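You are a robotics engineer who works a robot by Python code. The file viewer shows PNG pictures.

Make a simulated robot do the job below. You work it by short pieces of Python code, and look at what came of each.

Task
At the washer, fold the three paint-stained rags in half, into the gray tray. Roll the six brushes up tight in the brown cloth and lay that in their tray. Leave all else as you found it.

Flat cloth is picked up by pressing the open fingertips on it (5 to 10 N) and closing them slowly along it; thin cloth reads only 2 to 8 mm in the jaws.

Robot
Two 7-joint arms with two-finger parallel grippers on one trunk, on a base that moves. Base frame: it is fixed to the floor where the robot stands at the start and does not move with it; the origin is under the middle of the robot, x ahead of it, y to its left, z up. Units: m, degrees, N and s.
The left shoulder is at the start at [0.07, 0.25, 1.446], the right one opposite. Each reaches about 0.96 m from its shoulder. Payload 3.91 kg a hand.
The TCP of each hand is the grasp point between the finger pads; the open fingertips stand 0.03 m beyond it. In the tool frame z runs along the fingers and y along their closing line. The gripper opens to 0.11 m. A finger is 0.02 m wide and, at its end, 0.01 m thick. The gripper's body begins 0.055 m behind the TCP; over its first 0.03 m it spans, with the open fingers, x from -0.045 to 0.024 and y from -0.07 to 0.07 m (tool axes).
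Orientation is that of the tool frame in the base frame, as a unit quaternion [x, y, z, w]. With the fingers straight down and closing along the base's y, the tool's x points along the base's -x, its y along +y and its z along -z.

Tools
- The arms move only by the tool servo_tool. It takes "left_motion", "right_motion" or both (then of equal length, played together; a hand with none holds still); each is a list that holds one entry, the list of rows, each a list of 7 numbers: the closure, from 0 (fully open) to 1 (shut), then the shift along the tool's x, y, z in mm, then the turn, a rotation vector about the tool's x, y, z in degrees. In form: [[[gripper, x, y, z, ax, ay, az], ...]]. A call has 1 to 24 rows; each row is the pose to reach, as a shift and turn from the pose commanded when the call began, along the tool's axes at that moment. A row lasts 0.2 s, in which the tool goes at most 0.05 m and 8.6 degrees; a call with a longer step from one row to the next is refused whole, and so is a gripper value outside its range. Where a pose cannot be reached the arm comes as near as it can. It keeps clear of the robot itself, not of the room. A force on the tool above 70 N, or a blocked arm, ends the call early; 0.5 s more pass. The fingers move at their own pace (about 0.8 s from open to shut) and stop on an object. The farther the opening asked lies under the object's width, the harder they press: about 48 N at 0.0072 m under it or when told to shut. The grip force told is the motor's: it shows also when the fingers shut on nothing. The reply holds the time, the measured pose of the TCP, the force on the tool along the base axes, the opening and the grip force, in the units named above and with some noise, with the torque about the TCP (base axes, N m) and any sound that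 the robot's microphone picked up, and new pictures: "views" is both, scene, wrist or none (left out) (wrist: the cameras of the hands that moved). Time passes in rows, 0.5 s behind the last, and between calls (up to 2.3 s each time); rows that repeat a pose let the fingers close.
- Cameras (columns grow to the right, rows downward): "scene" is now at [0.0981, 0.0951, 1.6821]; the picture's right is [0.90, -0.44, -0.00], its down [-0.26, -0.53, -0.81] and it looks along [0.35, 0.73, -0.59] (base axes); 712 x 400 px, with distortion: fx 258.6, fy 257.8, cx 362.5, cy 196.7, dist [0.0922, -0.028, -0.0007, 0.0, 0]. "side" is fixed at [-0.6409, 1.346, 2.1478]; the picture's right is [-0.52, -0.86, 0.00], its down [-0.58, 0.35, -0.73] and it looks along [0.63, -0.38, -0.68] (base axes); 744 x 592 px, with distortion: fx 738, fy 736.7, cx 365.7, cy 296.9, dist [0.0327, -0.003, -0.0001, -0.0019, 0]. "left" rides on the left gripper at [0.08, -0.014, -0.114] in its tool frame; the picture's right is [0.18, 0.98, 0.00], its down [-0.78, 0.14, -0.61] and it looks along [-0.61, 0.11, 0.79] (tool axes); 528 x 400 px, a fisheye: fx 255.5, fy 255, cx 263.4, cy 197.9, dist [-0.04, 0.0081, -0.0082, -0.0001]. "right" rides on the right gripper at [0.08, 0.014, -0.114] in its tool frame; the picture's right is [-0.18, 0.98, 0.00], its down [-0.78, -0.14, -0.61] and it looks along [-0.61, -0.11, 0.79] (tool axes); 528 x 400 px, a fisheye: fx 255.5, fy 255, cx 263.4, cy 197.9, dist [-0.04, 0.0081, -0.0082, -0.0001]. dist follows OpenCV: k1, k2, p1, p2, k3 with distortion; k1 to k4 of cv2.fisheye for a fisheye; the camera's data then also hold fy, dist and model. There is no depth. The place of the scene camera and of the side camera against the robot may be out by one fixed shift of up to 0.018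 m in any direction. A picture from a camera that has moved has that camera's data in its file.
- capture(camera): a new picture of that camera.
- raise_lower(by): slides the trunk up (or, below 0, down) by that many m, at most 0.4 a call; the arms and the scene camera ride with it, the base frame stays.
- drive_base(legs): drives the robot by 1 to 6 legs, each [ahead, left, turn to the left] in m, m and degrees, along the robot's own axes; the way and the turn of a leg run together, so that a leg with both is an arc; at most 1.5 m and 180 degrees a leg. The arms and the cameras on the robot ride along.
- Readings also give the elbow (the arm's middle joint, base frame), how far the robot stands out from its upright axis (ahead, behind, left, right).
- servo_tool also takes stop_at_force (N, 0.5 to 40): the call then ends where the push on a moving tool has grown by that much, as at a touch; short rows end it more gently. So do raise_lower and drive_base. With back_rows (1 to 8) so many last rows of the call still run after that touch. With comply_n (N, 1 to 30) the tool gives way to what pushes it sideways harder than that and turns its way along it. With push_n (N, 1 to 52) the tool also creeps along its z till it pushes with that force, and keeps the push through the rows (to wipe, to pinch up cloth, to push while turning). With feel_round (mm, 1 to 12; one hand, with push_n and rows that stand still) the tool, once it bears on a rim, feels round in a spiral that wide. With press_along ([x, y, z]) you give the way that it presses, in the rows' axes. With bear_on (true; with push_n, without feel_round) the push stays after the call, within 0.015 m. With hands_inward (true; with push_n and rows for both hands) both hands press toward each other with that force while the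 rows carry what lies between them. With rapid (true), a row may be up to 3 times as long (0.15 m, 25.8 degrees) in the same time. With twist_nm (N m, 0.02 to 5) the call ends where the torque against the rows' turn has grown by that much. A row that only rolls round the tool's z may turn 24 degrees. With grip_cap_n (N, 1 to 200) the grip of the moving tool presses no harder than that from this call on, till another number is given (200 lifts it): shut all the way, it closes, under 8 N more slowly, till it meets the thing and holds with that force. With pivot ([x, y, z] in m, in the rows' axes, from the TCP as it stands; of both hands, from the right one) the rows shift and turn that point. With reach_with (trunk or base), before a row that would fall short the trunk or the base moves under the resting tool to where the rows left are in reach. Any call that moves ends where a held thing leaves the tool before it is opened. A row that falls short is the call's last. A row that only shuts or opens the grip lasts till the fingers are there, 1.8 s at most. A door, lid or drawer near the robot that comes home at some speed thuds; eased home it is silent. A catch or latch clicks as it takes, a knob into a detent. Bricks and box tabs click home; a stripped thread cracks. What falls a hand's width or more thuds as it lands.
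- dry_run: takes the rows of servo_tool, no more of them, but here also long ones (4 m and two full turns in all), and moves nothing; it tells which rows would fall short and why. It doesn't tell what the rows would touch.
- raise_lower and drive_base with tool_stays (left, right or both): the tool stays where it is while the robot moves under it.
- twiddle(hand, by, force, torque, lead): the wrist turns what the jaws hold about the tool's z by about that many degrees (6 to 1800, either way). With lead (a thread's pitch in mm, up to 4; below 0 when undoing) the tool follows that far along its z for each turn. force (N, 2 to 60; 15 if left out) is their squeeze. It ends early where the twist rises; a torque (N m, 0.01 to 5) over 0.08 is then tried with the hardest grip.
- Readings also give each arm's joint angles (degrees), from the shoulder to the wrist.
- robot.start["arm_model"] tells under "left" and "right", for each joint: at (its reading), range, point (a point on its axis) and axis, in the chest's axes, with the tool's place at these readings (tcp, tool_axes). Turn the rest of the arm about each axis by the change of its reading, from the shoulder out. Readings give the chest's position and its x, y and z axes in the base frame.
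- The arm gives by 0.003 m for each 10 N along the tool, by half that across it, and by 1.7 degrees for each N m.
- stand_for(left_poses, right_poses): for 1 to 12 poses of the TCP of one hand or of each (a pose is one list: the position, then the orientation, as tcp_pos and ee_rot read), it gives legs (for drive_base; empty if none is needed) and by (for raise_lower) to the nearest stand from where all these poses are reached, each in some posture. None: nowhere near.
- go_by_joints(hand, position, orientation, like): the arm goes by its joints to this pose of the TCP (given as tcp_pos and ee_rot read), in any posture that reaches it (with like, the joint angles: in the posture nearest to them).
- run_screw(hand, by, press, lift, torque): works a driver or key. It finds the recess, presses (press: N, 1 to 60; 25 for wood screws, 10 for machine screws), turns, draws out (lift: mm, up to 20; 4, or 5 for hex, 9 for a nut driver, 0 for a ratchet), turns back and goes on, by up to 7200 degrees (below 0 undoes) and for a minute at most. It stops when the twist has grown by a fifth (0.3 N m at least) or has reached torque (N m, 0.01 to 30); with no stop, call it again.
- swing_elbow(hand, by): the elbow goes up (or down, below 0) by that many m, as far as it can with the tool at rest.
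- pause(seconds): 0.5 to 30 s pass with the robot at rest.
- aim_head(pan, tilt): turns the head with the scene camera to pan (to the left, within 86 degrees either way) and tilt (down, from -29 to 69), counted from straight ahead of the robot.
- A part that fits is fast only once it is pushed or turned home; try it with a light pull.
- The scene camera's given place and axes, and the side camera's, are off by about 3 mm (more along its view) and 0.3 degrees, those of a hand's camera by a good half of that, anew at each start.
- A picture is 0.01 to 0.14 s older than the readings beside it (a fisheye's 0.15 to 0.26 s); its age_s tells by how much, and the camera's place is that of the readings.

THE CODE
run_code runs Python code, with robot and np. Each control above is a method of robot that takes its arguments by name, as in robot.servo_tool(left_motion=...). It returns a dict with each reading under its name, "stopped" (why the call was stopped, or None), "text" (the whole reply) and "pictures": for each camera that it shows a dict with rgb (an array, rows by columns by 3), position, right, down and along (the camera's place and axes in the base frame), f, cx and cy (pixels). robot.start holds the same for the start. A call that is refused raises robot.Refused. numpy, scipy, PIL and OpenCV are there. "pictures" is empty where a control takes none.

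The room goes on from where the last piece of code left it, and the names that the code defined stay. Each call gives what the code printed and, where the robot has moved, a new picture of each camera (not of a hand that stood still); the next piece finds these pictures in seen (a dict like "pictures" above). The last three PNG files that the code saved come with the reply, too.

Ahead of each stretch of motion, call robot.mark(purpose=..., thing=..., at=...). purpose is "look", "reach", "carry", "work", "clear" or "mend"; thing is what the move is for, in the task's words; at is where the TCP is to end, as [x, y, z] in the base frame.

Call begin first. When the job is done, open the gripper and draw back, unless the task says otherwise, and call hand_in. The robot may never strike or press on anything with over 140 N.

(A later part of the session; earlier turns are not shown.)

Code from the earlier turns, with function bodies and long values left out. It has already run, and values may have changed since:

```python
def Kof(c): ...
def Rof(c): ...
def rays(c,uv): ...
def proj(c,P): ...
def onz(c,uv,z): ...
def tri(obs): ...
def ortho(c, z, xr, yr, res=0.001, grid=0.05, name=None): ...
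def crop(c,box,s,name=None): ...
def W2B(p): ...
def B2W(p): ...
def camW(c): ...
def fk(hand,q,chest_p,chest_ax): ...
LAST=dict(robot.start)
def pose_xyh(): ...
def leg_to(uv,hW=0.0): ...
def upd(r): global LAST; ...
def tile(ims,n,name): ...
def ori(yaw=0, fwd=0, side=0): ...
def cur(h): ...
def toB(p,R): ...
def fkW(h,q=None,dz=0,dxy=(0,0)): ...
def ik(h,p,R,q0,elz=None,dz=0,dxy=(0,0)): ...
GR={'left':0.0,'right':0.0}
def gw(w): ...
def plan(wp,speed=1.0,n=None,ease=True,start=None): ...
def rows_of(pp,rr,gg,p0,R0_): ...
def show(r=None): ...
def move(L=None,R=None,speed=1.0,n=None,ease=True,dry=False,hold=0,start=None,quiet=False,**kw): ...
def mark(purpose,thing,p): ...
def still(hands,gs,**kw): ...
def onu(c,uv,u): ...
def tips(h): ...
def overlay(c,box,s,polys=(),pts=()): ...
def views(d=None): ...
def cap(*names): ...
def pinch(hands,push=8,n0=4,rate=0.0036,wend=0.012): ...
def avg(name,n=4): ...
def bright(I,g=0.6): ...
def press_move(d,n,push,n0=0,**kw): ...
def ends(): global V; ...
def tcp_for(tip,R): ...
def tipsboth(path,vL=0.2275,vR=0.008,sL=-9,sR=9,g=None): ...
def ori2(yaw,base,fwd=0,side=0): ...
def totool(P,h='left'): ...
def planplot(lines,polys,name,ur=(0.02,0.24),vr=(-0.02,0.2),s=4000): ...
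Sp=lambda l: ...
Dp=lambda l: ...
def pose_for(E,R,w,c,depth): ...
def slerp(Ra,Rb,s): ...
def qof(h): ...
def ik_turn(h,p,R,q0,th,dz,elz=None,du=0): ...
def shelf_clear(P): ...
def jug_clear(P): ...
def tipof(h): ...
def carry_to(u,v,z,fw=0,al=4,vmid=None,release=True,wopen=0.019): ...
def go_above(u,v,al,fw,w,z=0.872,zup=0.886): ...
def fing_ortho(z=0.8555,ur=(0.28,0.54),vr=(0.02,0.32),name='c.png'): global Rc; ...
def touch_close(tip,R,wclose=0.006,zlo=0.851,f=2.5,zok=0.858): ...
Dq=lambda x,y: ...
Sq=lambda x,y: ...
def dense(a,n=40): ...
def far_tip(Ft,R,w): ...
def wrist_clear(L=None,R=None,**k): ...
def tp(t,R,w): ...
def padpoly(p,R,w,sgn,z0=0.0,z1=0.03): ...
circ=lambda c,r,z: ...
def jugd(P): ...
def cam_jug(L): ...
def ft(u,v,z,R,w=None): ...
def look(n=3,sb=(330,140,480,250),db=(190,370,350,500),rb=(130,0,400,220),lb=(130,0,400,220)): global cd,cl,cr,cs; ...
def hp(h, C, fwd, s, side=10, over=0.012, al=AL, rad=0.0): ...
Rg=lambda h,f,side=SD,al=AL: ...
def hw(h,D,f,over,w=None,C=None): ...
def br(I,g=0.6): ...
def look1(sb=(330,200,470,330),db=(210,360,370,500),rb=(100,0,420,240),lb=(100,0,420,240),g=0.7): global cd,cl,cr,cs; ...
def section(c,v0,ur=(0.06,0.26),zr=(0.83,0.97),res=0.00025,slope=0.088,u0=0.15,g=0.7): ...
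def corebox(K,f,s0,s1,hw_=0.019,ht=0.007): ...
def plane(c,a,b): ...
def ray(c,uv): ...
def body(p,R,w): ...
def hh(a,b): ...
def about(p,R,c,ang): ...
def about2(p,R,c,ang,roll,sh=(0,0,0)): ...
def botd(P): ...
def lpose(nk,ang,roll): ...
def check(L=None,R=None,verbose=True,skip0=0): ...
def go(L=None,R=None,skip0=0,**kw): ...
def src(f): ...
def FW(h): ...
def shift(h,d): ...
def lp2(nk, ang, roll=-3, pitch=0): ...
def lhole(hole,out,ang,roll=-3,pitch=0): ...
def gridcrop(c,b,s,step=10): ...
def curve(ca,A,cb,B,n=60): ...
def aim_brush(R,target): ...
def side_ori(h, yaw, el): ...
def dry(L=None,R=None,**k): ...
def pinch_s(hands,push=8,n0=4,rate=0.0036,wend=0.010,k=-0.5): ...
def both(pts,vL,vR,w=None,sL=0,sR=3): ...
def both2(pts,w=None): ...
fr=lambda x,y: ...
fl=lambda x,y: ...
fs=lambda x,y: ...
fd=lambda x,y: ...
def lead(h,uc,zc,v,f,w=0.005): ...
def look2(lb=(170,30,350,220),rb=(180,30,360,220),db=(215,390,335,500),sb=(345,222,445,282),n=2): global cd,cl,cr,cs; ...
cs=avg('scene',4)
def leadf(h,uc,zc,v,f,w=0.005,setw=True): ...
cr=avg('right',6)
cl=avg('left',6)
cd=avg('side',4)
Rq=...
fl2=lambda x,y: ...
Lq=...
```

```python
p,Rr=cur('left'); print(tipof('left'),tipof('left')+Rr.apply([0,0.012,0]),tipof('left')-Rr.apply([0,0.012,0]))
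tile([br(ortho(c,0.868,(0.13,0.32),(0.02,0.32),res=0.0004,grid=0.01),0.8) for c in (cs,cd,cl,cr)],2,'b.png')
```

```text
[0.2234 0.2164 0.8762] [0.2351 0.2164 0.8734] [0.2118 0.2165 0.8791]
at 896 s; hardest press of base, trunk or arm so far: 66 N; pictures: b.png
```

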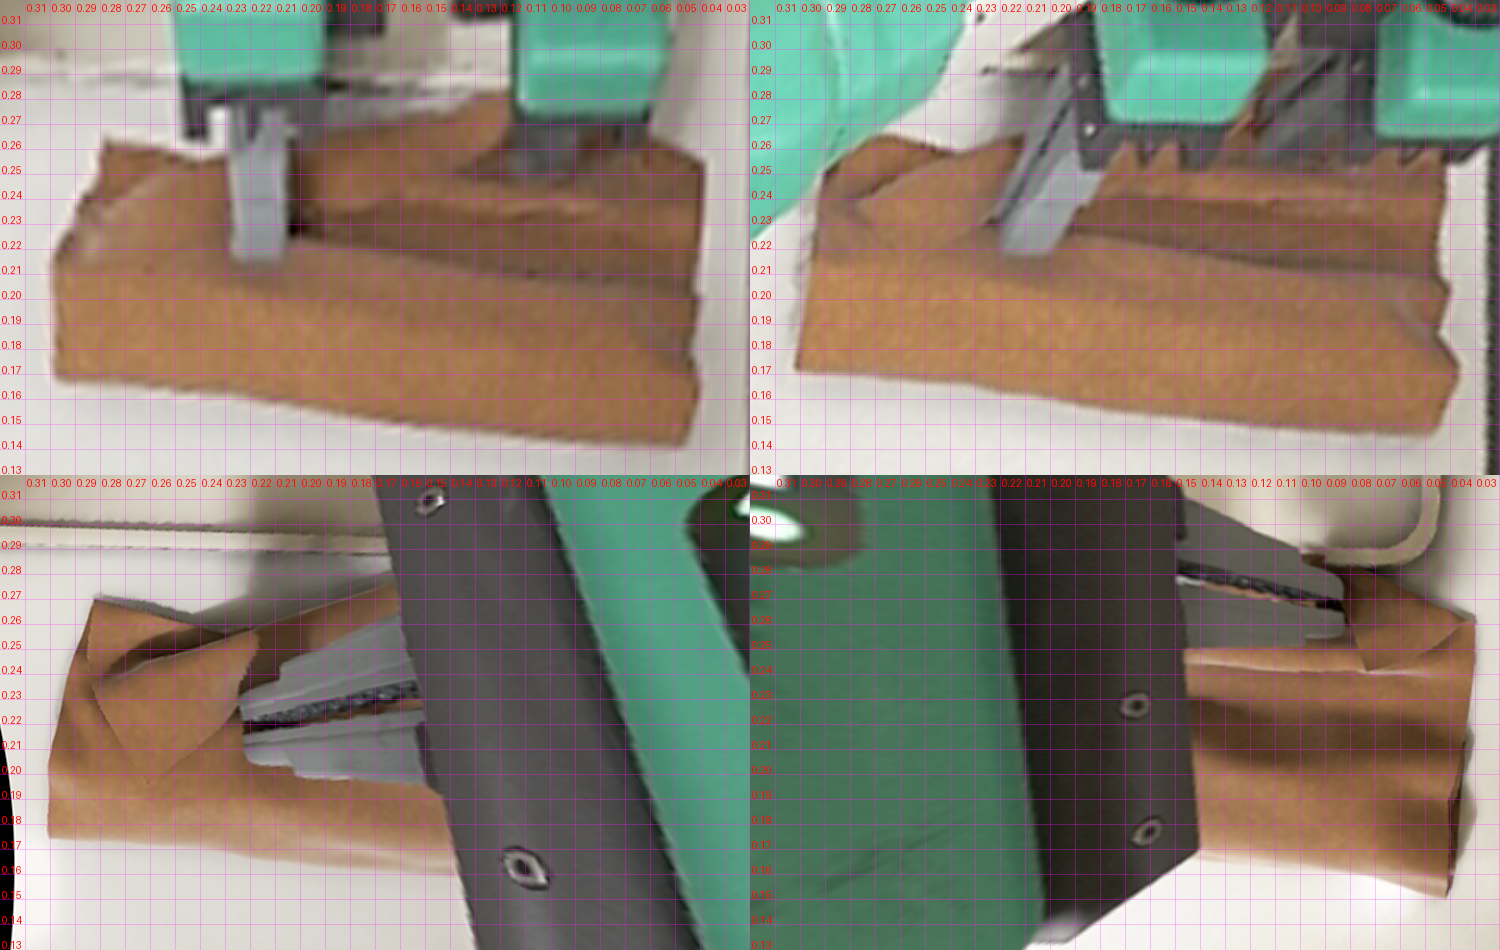

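```python
Lq=[leadf('left',u,z,v,f,setw=False) for u,z,v,f in ((0.238,0.8765,0.2175,-14),(0.252,0.8755,0.224,-11),(0.266,0.868,0.234,-5),(0.284,0.8635,0.247,3))]
r=go(L=Lq,n=8,stop_at_force=3)
look2(lb=(130,20,360,230),rb=(190,20,410,230),db=(195,385,340,510),sb=(335,205,450,285),n=2)
for h in ('left','right'):
    for u in (0.345,0.37,0.40):
        for f,s in ((10,10),(12,20),(12,28),(20,10),(20,20),(30,5)):
            R_=ori2(0,-90 if h=='left' else 90,f,-s if h=='left' else s); p=tcp_for((u,0.19,0.868),R_)
            ez=fkW(h)[0][3][2]
            q,e,el=ik(h,p,R_,LAST[h+'_joint angles'],ez); P,_=fkW(h,q)
            print(h,u,f,s,shelf_clear(P),round(float(botd(body(p,R_,0.056))),3),np.round(q[[3,5]]),end=' | ')
        print()
```

```text
{'left': {'shelf': 0.082, 'jug': 0.085, 'bottle': 0.109, 'armjug': 0.113}} hands 0.036 OK
L [0.2689 0.2469 0.8917] z [ 0.06 -0.   -1.  ] y [ 1.   -0.    0.06] F [ 0.2  0.1 -0.5] w 0.0041 gf 0.1 q [ 68  12 -89  75  68 -79 -34] el [0.03 0.54 1.15]
R [0.2662 0.099  0.8849] z [ 0.09 -0.   -1.  ] y [-1.   -0.   -0.09] F [-0.  -0.3  0.1] w 0.0041 gf 0.1 q [  84   30 -115   91   78  -61  -16] el [ 0.12 -0.21  1.25]
t 898.3 chest z 1.2913 stopped None ["left joints allow a turn about the tool's z of: [140.0, -240.0]", 'hardest press of base, trunk or arm so far: 66 N', 'stops so far: 2']
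left 0.345 10 10 0.071 0.073 [ 59. -67.] | left 0.345 12 20 0.083 0.059 [ 63. -57.] | left 0.345 12 28 0.102 0.048 [ 63. -50.] | left 0.345 20 10 0.099 0.091 [ 69. -60.] | left 0.345 20 20 0.104 0.072 [ 70. -50.] | left 0.345 30 5 0.137 0.121 [ 74. -60.] | 
left 0.37 10 10 0.066 0.06 [ 51. -67.] | left 0.37 12 20 0.076 0.041 [ 55. -57.] | left 0.37 12 28 0.088 0.027 [ 55. -51.] | left 0.37 20 10 0.088 0.072 [ 62. -59.] | left 0.37 20 20 0.089 0.051 [ 63. -50.] | left 0.37 30 5 0.116 0.101 [ 68. -58.] | 
left 0.4 10 10 0.065 0.055 [ 39. -67.] | left 0.4 12 20 0.081 0.034 [ 44. -58.] | left 0.4 12 28 0.082 0.021 [ 44. -54.] | left 0.4 20 10 0.075 0.057 [ 52. -58.] | left 0.4 20 20 0.081 0.035 [ 54. -50.] | left 0.4 30 5 0.104 0.081 [ 60. -56.] | 
right 0.345 10 10 0.069 0.171 [ 75. -50.] | right 0.345 12 20 0.073 0.186 [ 78. -38.] | right 0.345 12 28 0.078 0.187 [ 78. -29.] | right 0.345 20 10 0.096 0.177 [ 82. -47.] | right 0.345 20 20 0.095 0.186 [ 83. -35.] | right 0.345 30 5 0.127 0.176 [ 86. -52.] | 
right 0.37 10 10 0.051 0.166 [ 68. -50.] | right 0.37 12 20 0.06 0.182 [ 72. -38.] | right 0.37 12 28 0.064 0.186 [ 72. -30.] | right 0.37 20 10 0.076 0.169 [ 76. -45.] | right 0.37 20 20 0.083 0.185 [ 78. -34.] | right 0.37 30 5 0.109 0.166 [ 81. -50.] | 
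right 0.4 10 10 0.033 0.163 [ 60. -49.] | right 0.4 12 20 0.042 0.18 [ 64. -38.] | right 0.4 12 28 0.049 0.186 [ 65. -31.] | right 0.4 20 10 0.058 0.164 [ 69. -44.] | right 0.4 20 20 0.065 0.18 [ 71. -33.] | right 0.4 30 5 0.088 0.158 [ 74. -47.] |
at 898 s; hardest press of base, trunk or arm so far: 66 N; pictures: scene, left, side, a.png
```

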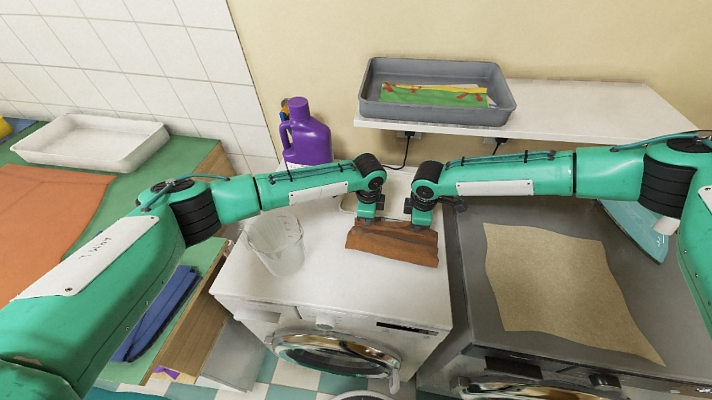

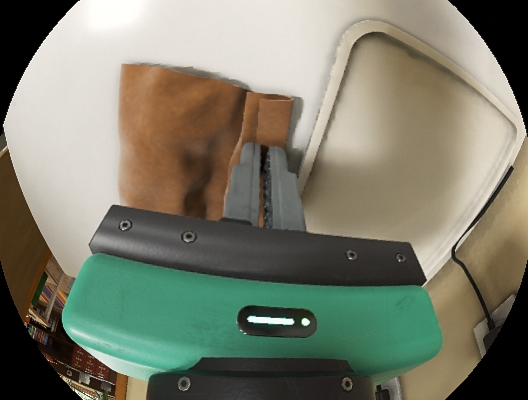

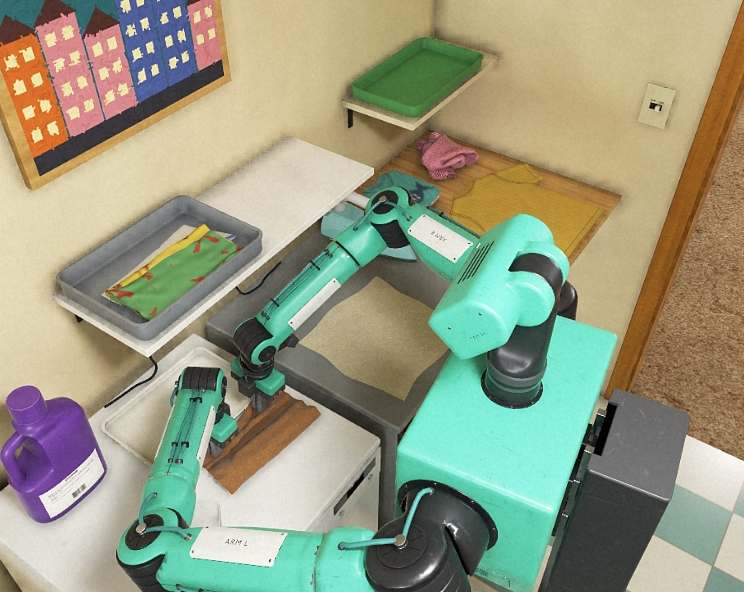

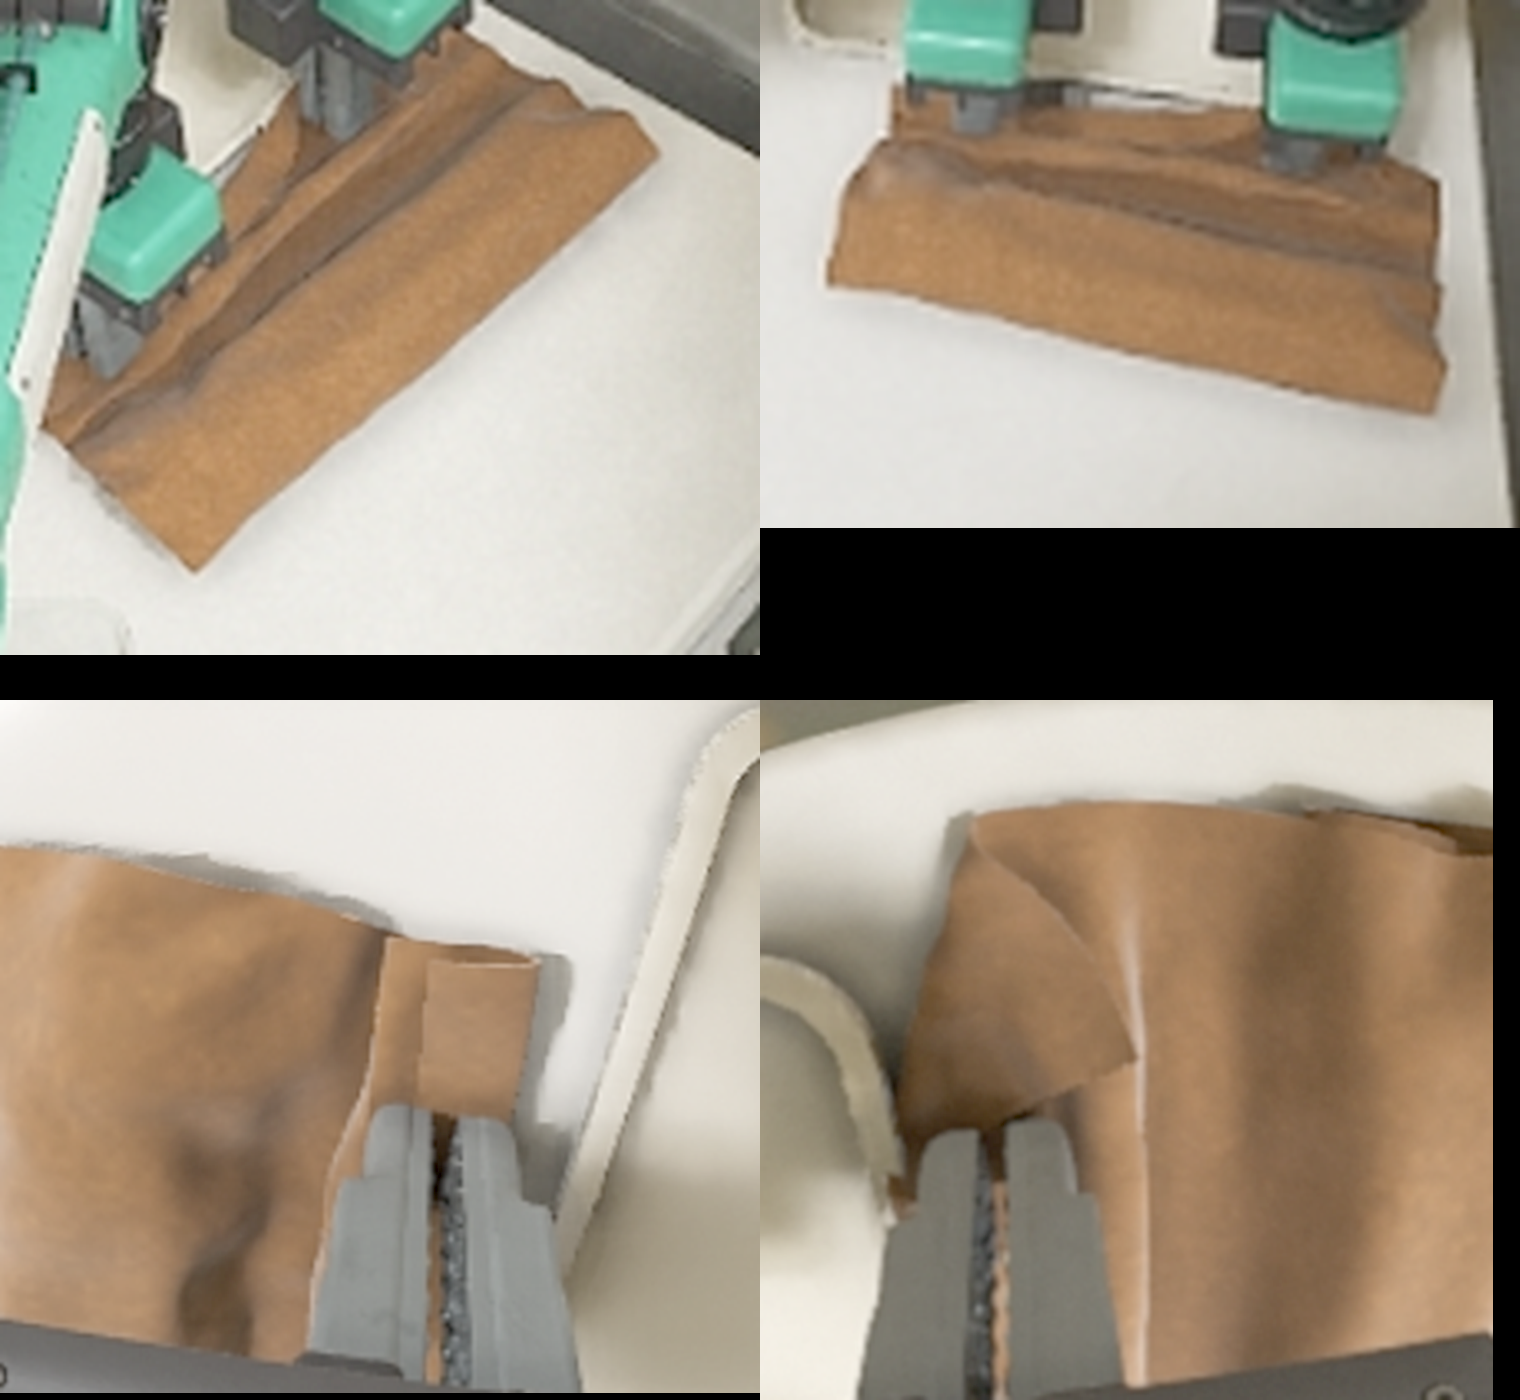

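```python
print(tipof('left'),tipof('right'),GR)
cd=avg('side',3); cl=avg('left',2); cr=avg('right',2); cs=avg('scene',3)
tile([br(ortho(c,0.866,(0.13,0.32),(0.02,0.32),res=0.0004,grid=0.01),0.8) for c in (cs,cd,cl,cr)],2,'b.png')
```

```text
[0.2706 0.2469 0.8617] [0.2689 0.099  0.855 ] {'left': 0.9545454545454546, 'right': 0.9545454545454546}
at 898 s; hardest press of base, trunk or arm so far: 66 N; pictures: b.png
```

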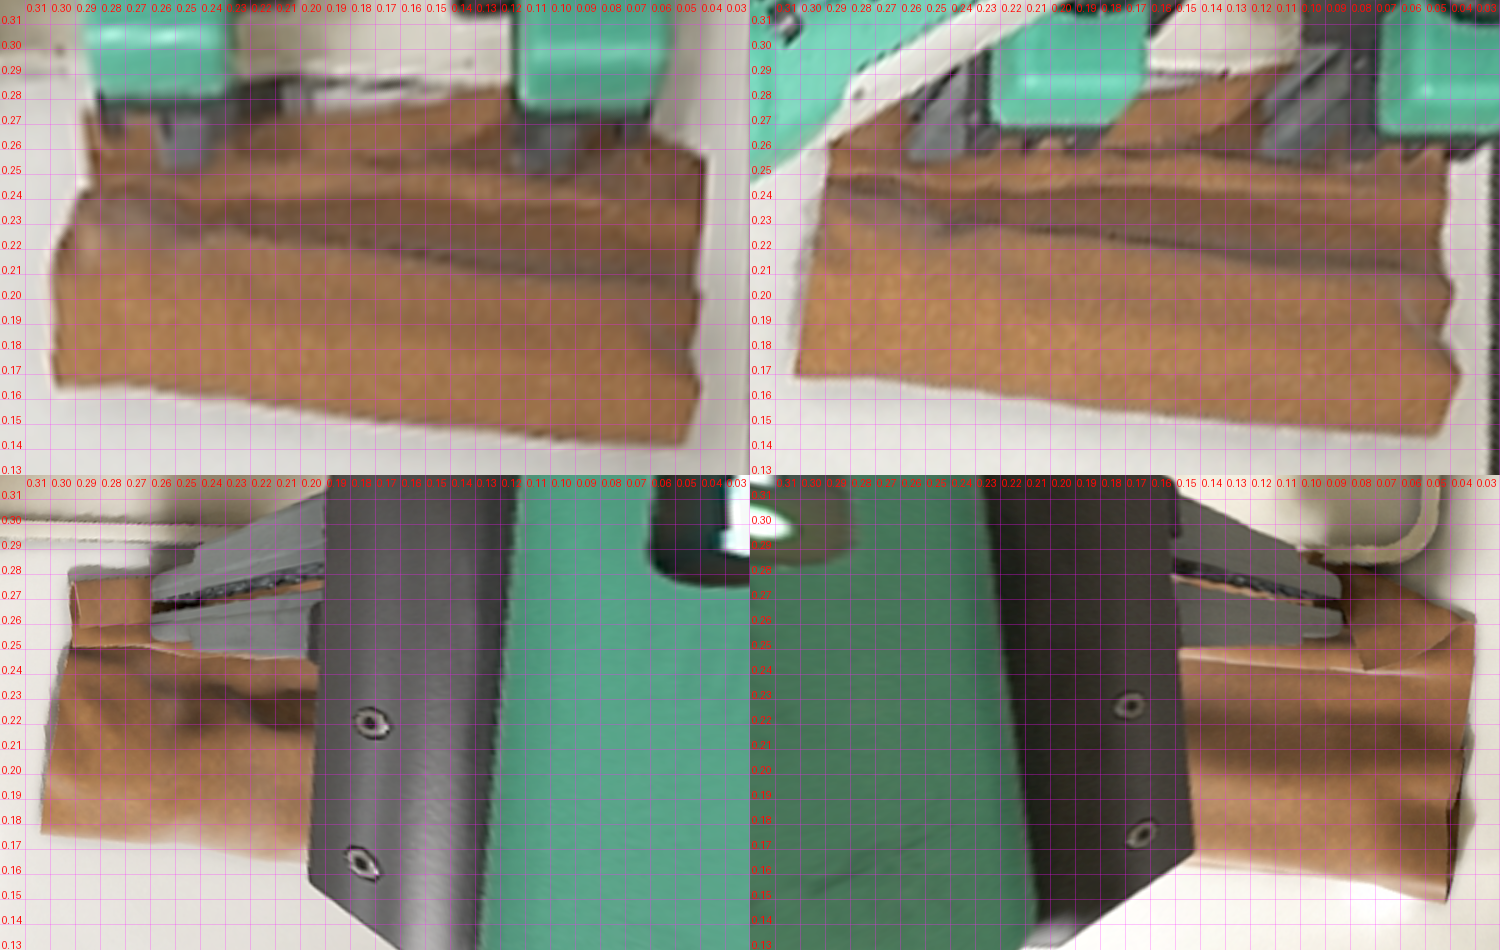

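```python
RG=ori2(-6.5,-90,0,-15); RL3=cur('left')[1]; RR5=cur('right')[1]; RRp=ori2(0,90,8,15)
Lp=[ft(0.269,0.246,0.885,RL3,0.008),ft(0.24,0.22,0.912,slerp(RL3,RG,0.5),0.045),ft(0.197,0.18,0.91,RG,0.076),ft(0.1885,0.173,0.893,RG,0.076)]
Rp=[ft(0.267,0.098,0.88,RR5,0.005),ft(0.255,0.06,0.915,slerp(RR5,RRp,0.5),0.005),ft(0.24,0.01,0.93,RRp,0.005),ft(0.235,-0.005,0.93,RRp,0.005)]
mark('reach','brown cloth',tcp_for((0.1885,0.172,0.8575),RG))
r=go(L=Lp,R=Rp,speed=0.7)
look2(lb=(150,0,400,240),rb=(130,20,400,240),db=(195,385,340,510),sb=(335,205,450,285),n=2)
tile([br(ortho(c,z,(0.13,0.32),(0.02,0.32),res=0.0004,grid=0.01),0.8) for c,z in ((cl,0.862),(cr,0.857))],2,'b.png')
```

```text
{'left': {'shelf': 0.087, 'jug': 0.058, 'bottle': 0.112, 'armjug': 0.127}, 'right': {'shelf': 0.097, 'jug': 0.247, 'bottle': 0.268, 'armjug': 0.319}} hands 0.054 OK
L [0.1894 0.1805 0.9224] z [-0.02 -0.26 -0.97] y [ 0.99 -0.11  0.01] F [ 0.5 -0.1 -0.2] w 0.0763 gf 0.1 q [ 65  15 -84  89  73 -75 -33] el [0.02 0.56 1.13]
R [ 0.2308 -0.0127  0.9586] z [ 0.13  0.26 -0.96] y [-0.99  0.   -0.14] F [-0.1  0.  -0.3] w 0.0041 gf 0.0 q [  89   56 -112  109   81  -52  -28] el [ 0.03 -0.36  1.28]
t 900.2 chest z 1.2905 stopped None ["left joints allow a turn about the tool's z of: [140.0, -230.0]", "right joints allow a turn about the tool's z of: [200.0, -140.0]", 'hardest press of base, trunk or arm so far: 66 N', 'stops so far: 2']
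at 900 s; hardest press of base, trunk or arm so far: 66 N; pictures: scene, right, left, side, a.png, b.png
```

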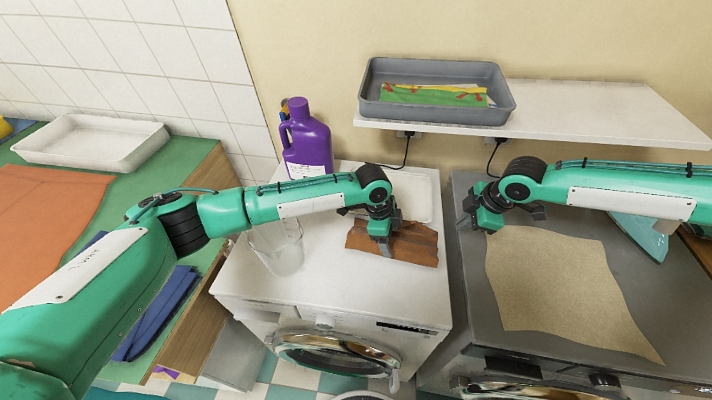

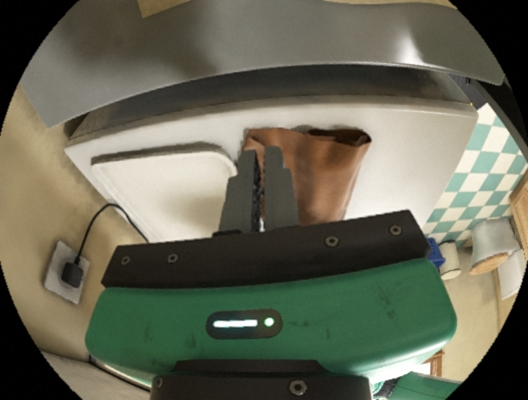

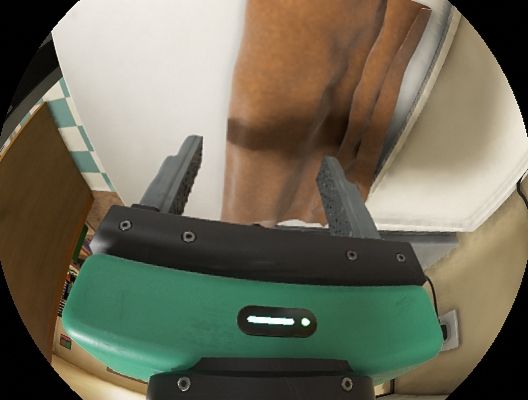

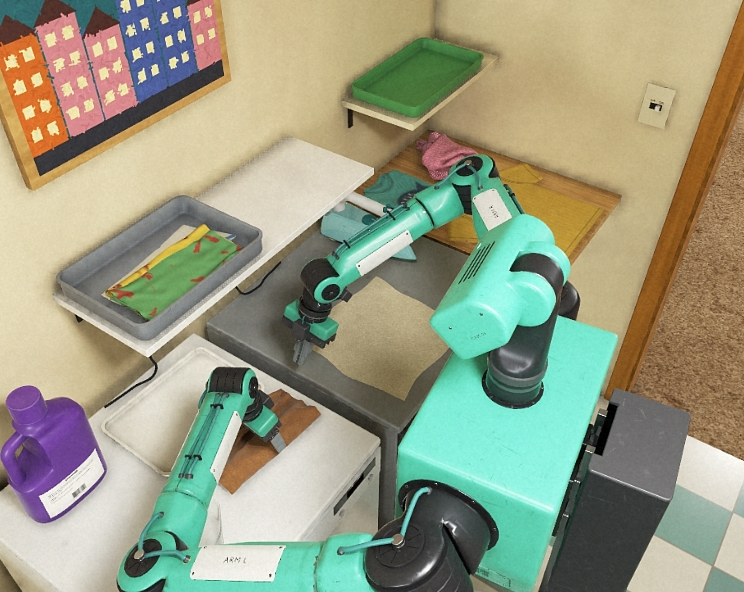

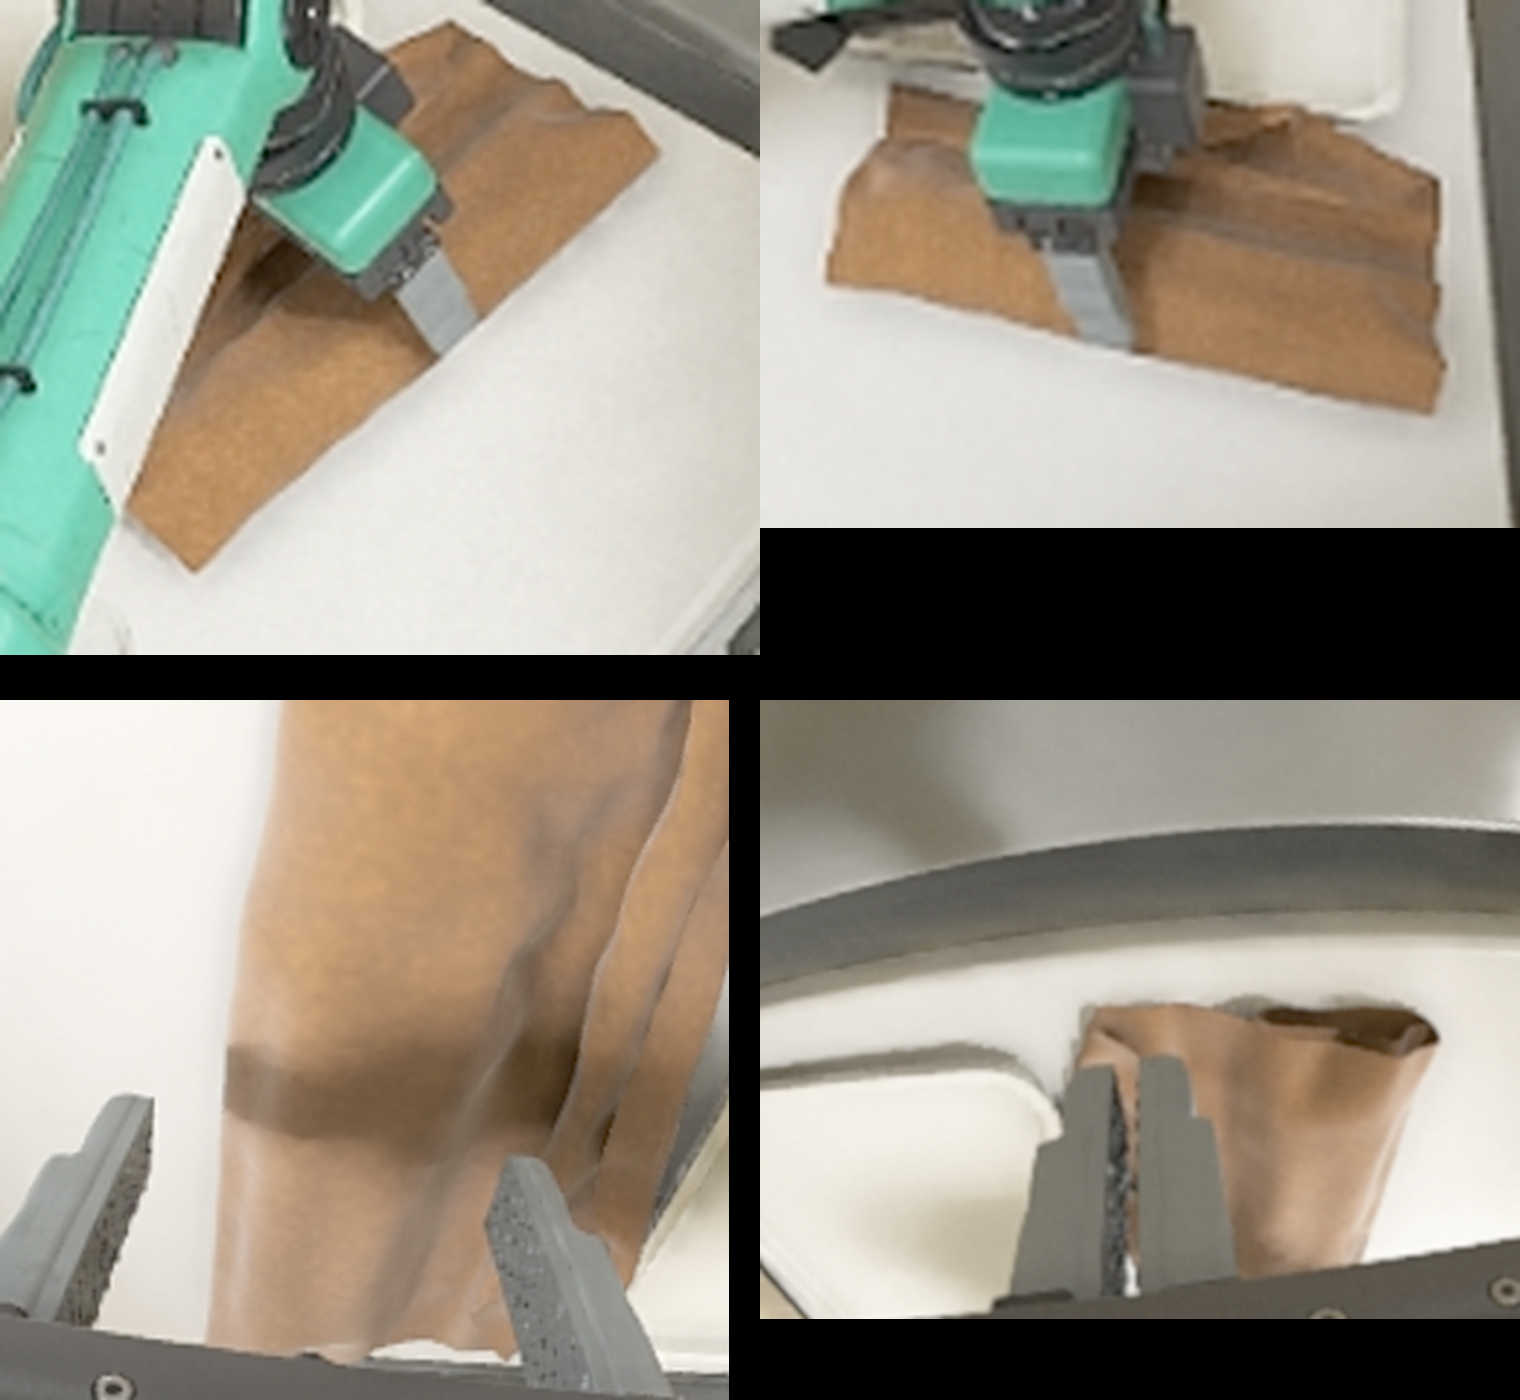

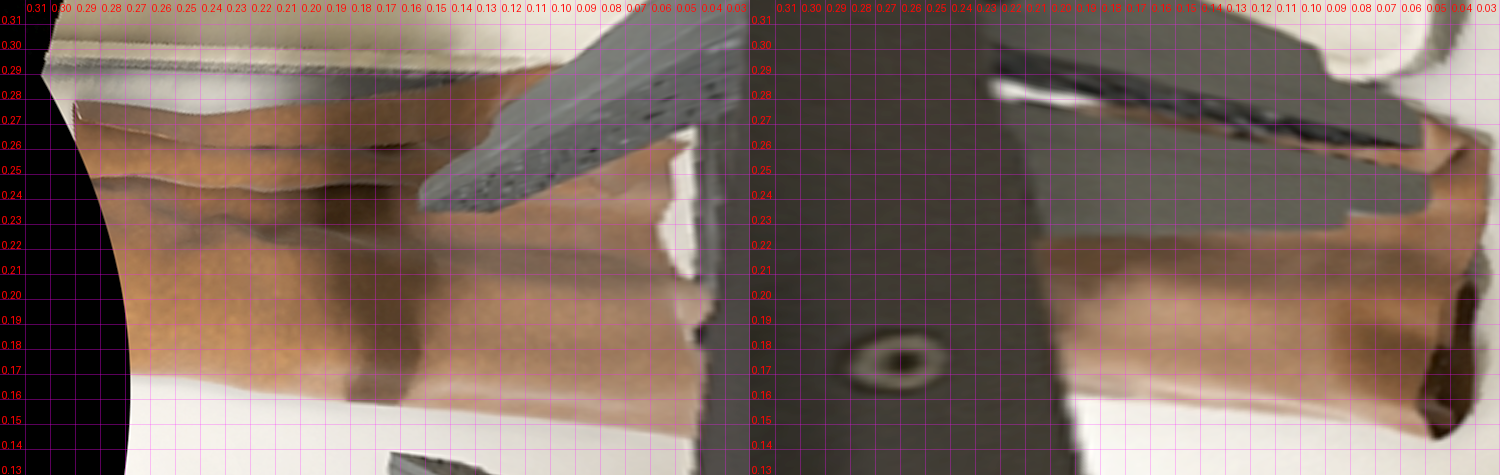

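```python
r=go(L=[ft(0.189,0.172,0.872,RG,0.076),ft(0.189,0.172,0.8578,RG,0.076)],speed=0.4,stop_at_force=3)
print(tipof('left'))
r=still(['left'],[gw(0.066)],grip_cap_n=200)
r=still(['left'],[1,1],grip_cap_n=9)
look2(lb=(150,0,400,240),rb=(260,80,400,200),db=(195,385,340,510),sb=(335,205,450,285),n=2)
```

```text
{'left': {'shelf': 0.148, 'jug': 0.058, 'bottle': 0.177, 'armjug': 0.095}} hands 0.138 OK
L [0.1899 0.1795 0.8865] z [-0.03 -0.26 -0.97] y [ 0.99 -0.11 -0.  ] F [ 0.5 -0.2 -0.3] w 0.0763 gf 0.1 q [ 63  14 -86  86  72 -72 -35] el [0.01 0.55 1.11]
R [ 0.231  -0.0126  0.9587] z [ 0.13  0.26 -0.96] y [-0.99  0.   -0.14] F [ 0.4  0.1 -0.6] w 0.0041 gf 0.0 q [  89   56 -112  109   81  -52  -28] el [ 0.03 -0.36  1.28]
t 902.1 chest z 1.2916 stopped None ["left joints allow a turn about the tool's z of: [140.0, -230.0]", 'hardest press of base, trunk or arm so far: 66 N', 'stops so far: 2']
[0.189  0.1717 0.8575]
L [0.19   0.1796 0.8864] z [-0.03 -0.26 -0.97] y [ 0.99 -0.11 -0.01] F [ 0.7 -0.1 -0.2] w 0.0664 gf 0.1 q [ 63  14 -86  86  72 -72 -35] el [0.01 0.55 1.11]
R [ 0.231  -0.0126  0.9586] z [ 0.13  0.26 -0.96] y [-0.99  0.   -0.14] F [-0.   0.2 -0.5] w 0.0041 gf 0.0 q [  89   56 -112  109   81  -52  -28] el [ 0.03 -0.36  1.28]
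t 902.6 chest z 1.2915 stopped None ["left joints allow a turn about the tool's z of: [140.0, -230.0]", 'hardest press of base, trunk or arm so far: 66 N', 'stops so far: 2']
L [0.1906 0.1799 0.8877] z [-0.03 -0.25 -0.97] y [ 0.99 -0.11 -0.  ] F [ 1.2 -0.2  2. ] w 0.0505 gf 8.7 q [ 63  14 -86  86  72 -73 -34] el [0.01 0.55 1.11]
R [ 0.2308 -0.0127  0.9587] z [ 0.13  0.26 -0.96] y [-0.99  0.   -0.14] F [ 0.2  0.1 -0.6] w 0.0041 gf 0.0 q [  89   56 -112  109   81  -52  -28] el [ 0.03 -0.36  1.28]
t 904.2 chest z 1.2915 stopped None ["left joints allow a turn about the tool's z of: [140.0, -230.0]", 'hardest press of base, trunk or arm so far: 66 N', 'stops so far: 2']
at 905 s; hardest press of base, trunk or arm so far: 66 N; pictures: scene, left, side, a.png
```

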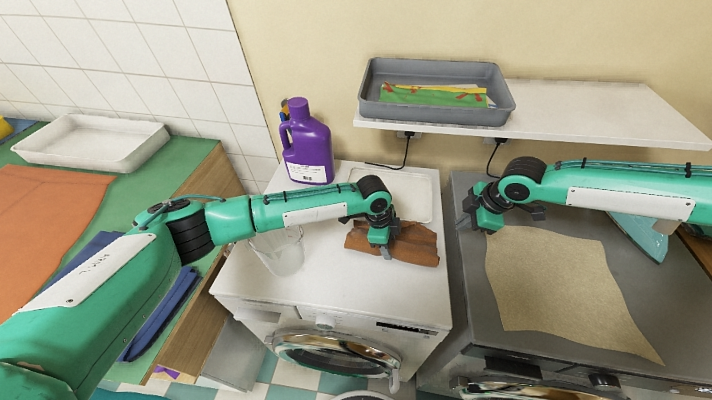

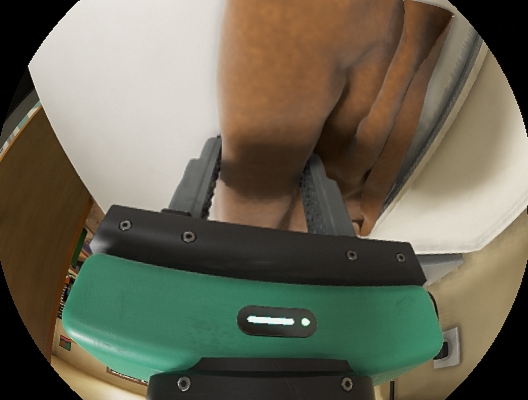

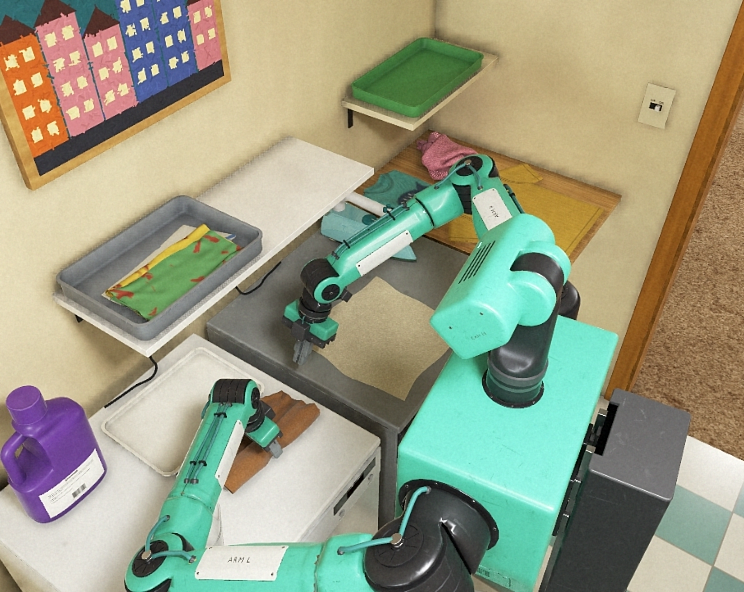

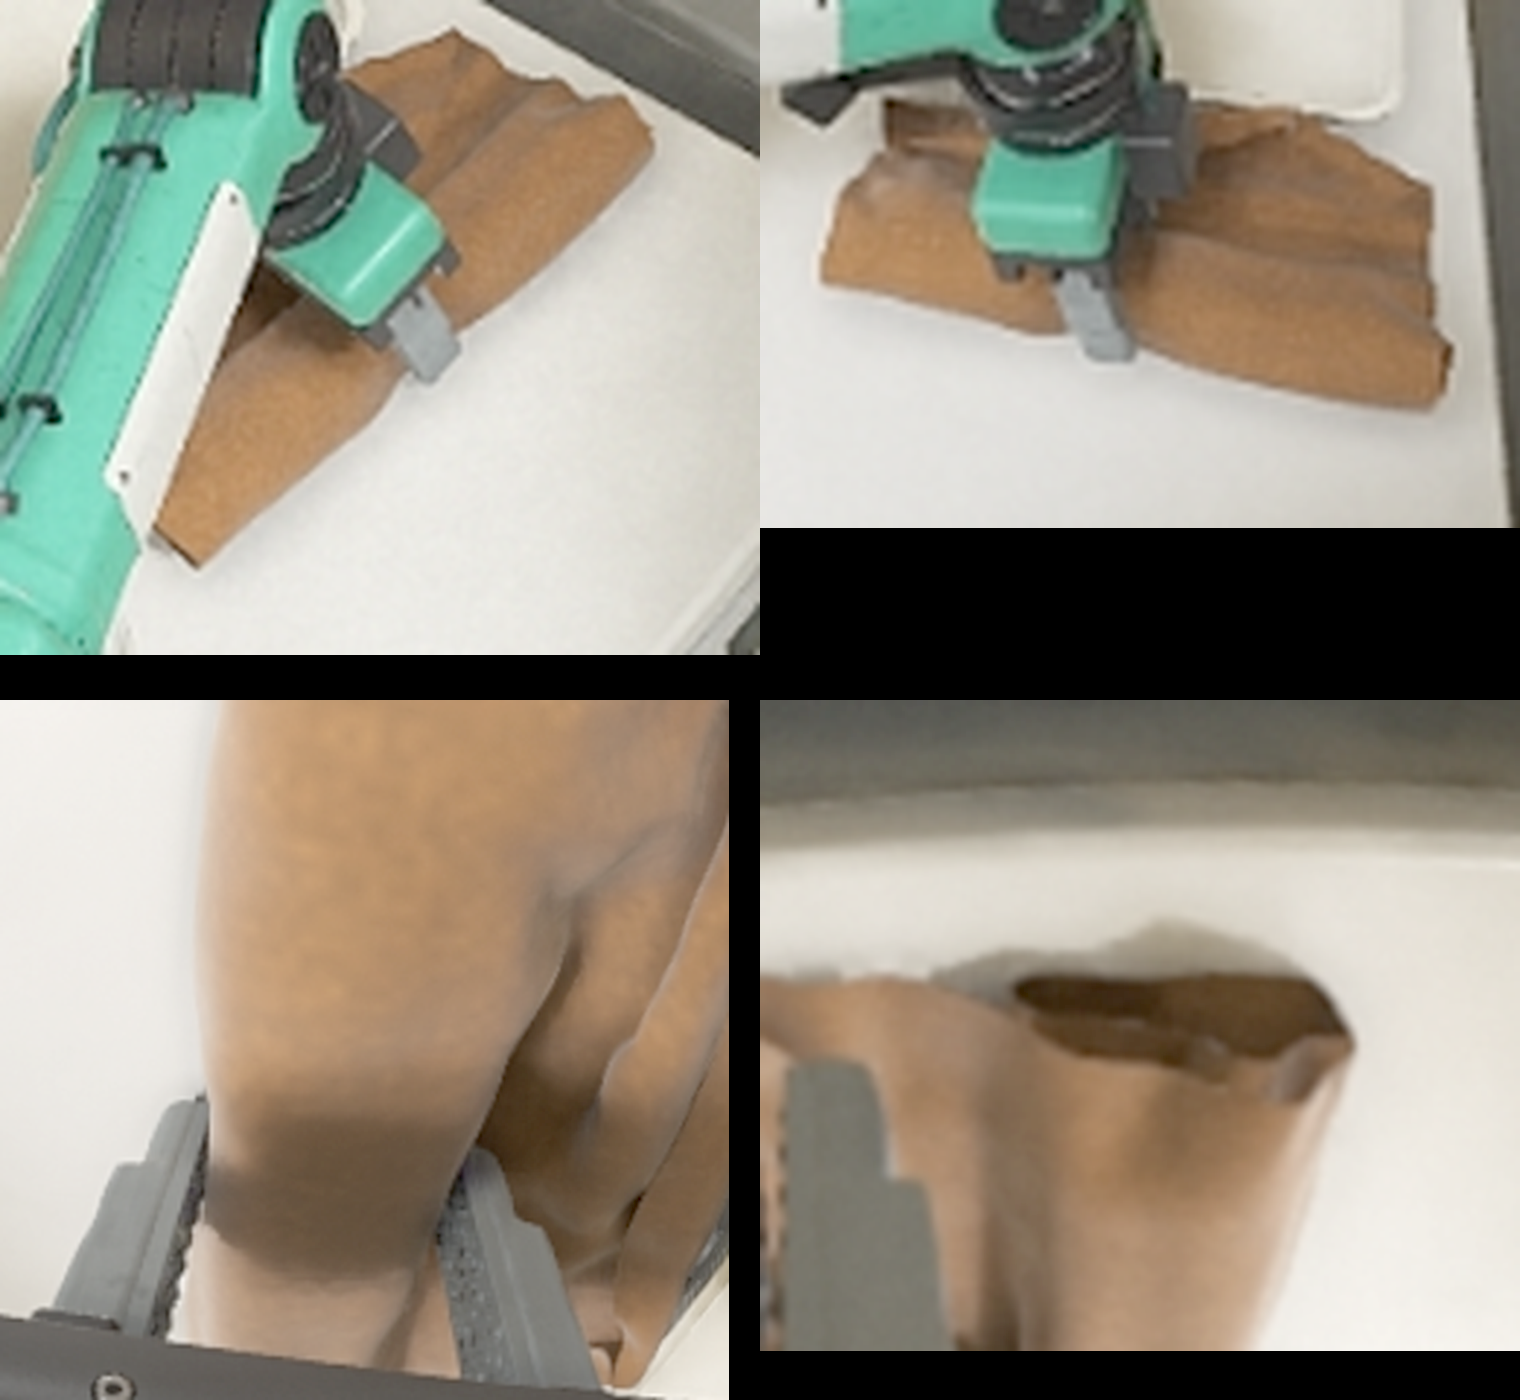

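```python
RG0=ori2(0,-90,0,-15)
mark('carry','brown cloth',tcp_for((0.35,0.19,0.865),ori2(0,-90,12,-15)))
Lp=[ft(0.192,0.172,0.875,RG),ft(0.202,0.174,0.915,slerp(RG,RG0,0.4)),ft(0.208,0.178,0.968,RG0)]
r=go(L=Lp,speed=0.35)
look2(lb=(130,0,420,240),rb=(150,60,420,260),db=(190,340,350,510),sb=(325,190,460,290),n=2)
```

```text
{'left': {'shelf': 0.12, 'jug': 0.06, 'bottle': 0.17, 'armjug': 0.109}} hands 0.133 OK
L [0.2017 0.1819 0.9432] z [-0.02 -0.26 -0.97] y [ 1.   -0.07 -0.  ] F [ 0.4  0.1 -0.6] w 0.0377 gf 0.1 q [ 66  15 -83  88  75 -77 -31] el [0.02 0.56 1.14]
R [ 0.231  -0.0126  0.9587] z [ 0.13  0.26 -0.96] y [-0.99  0.   -0.14] F [-0.1 -0.5 -0.5] w 0.0041 gf 0.0 q [  89   56 -112  109   81  -52  -28] el [ 0.03 -0.36  1.28]
t 907.2 chest z 1.2915 stopped stopped in row 5 (left hand): the held thing left the tool; the commanded pose is now the measured one ["left joints allow a turn about the tool's z of: [140.0, -230.0]", 'hardest press of base, trunk or arm so far: 66 N', 'stops so far: 2', 'stopped in row 5 (left hand): the held thing left the tool; the commanded pose is now the measured one']
at 909 s; hardest press of base, trunk or arm so far: 66 N; pictures: scene, left, side, a.png
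```

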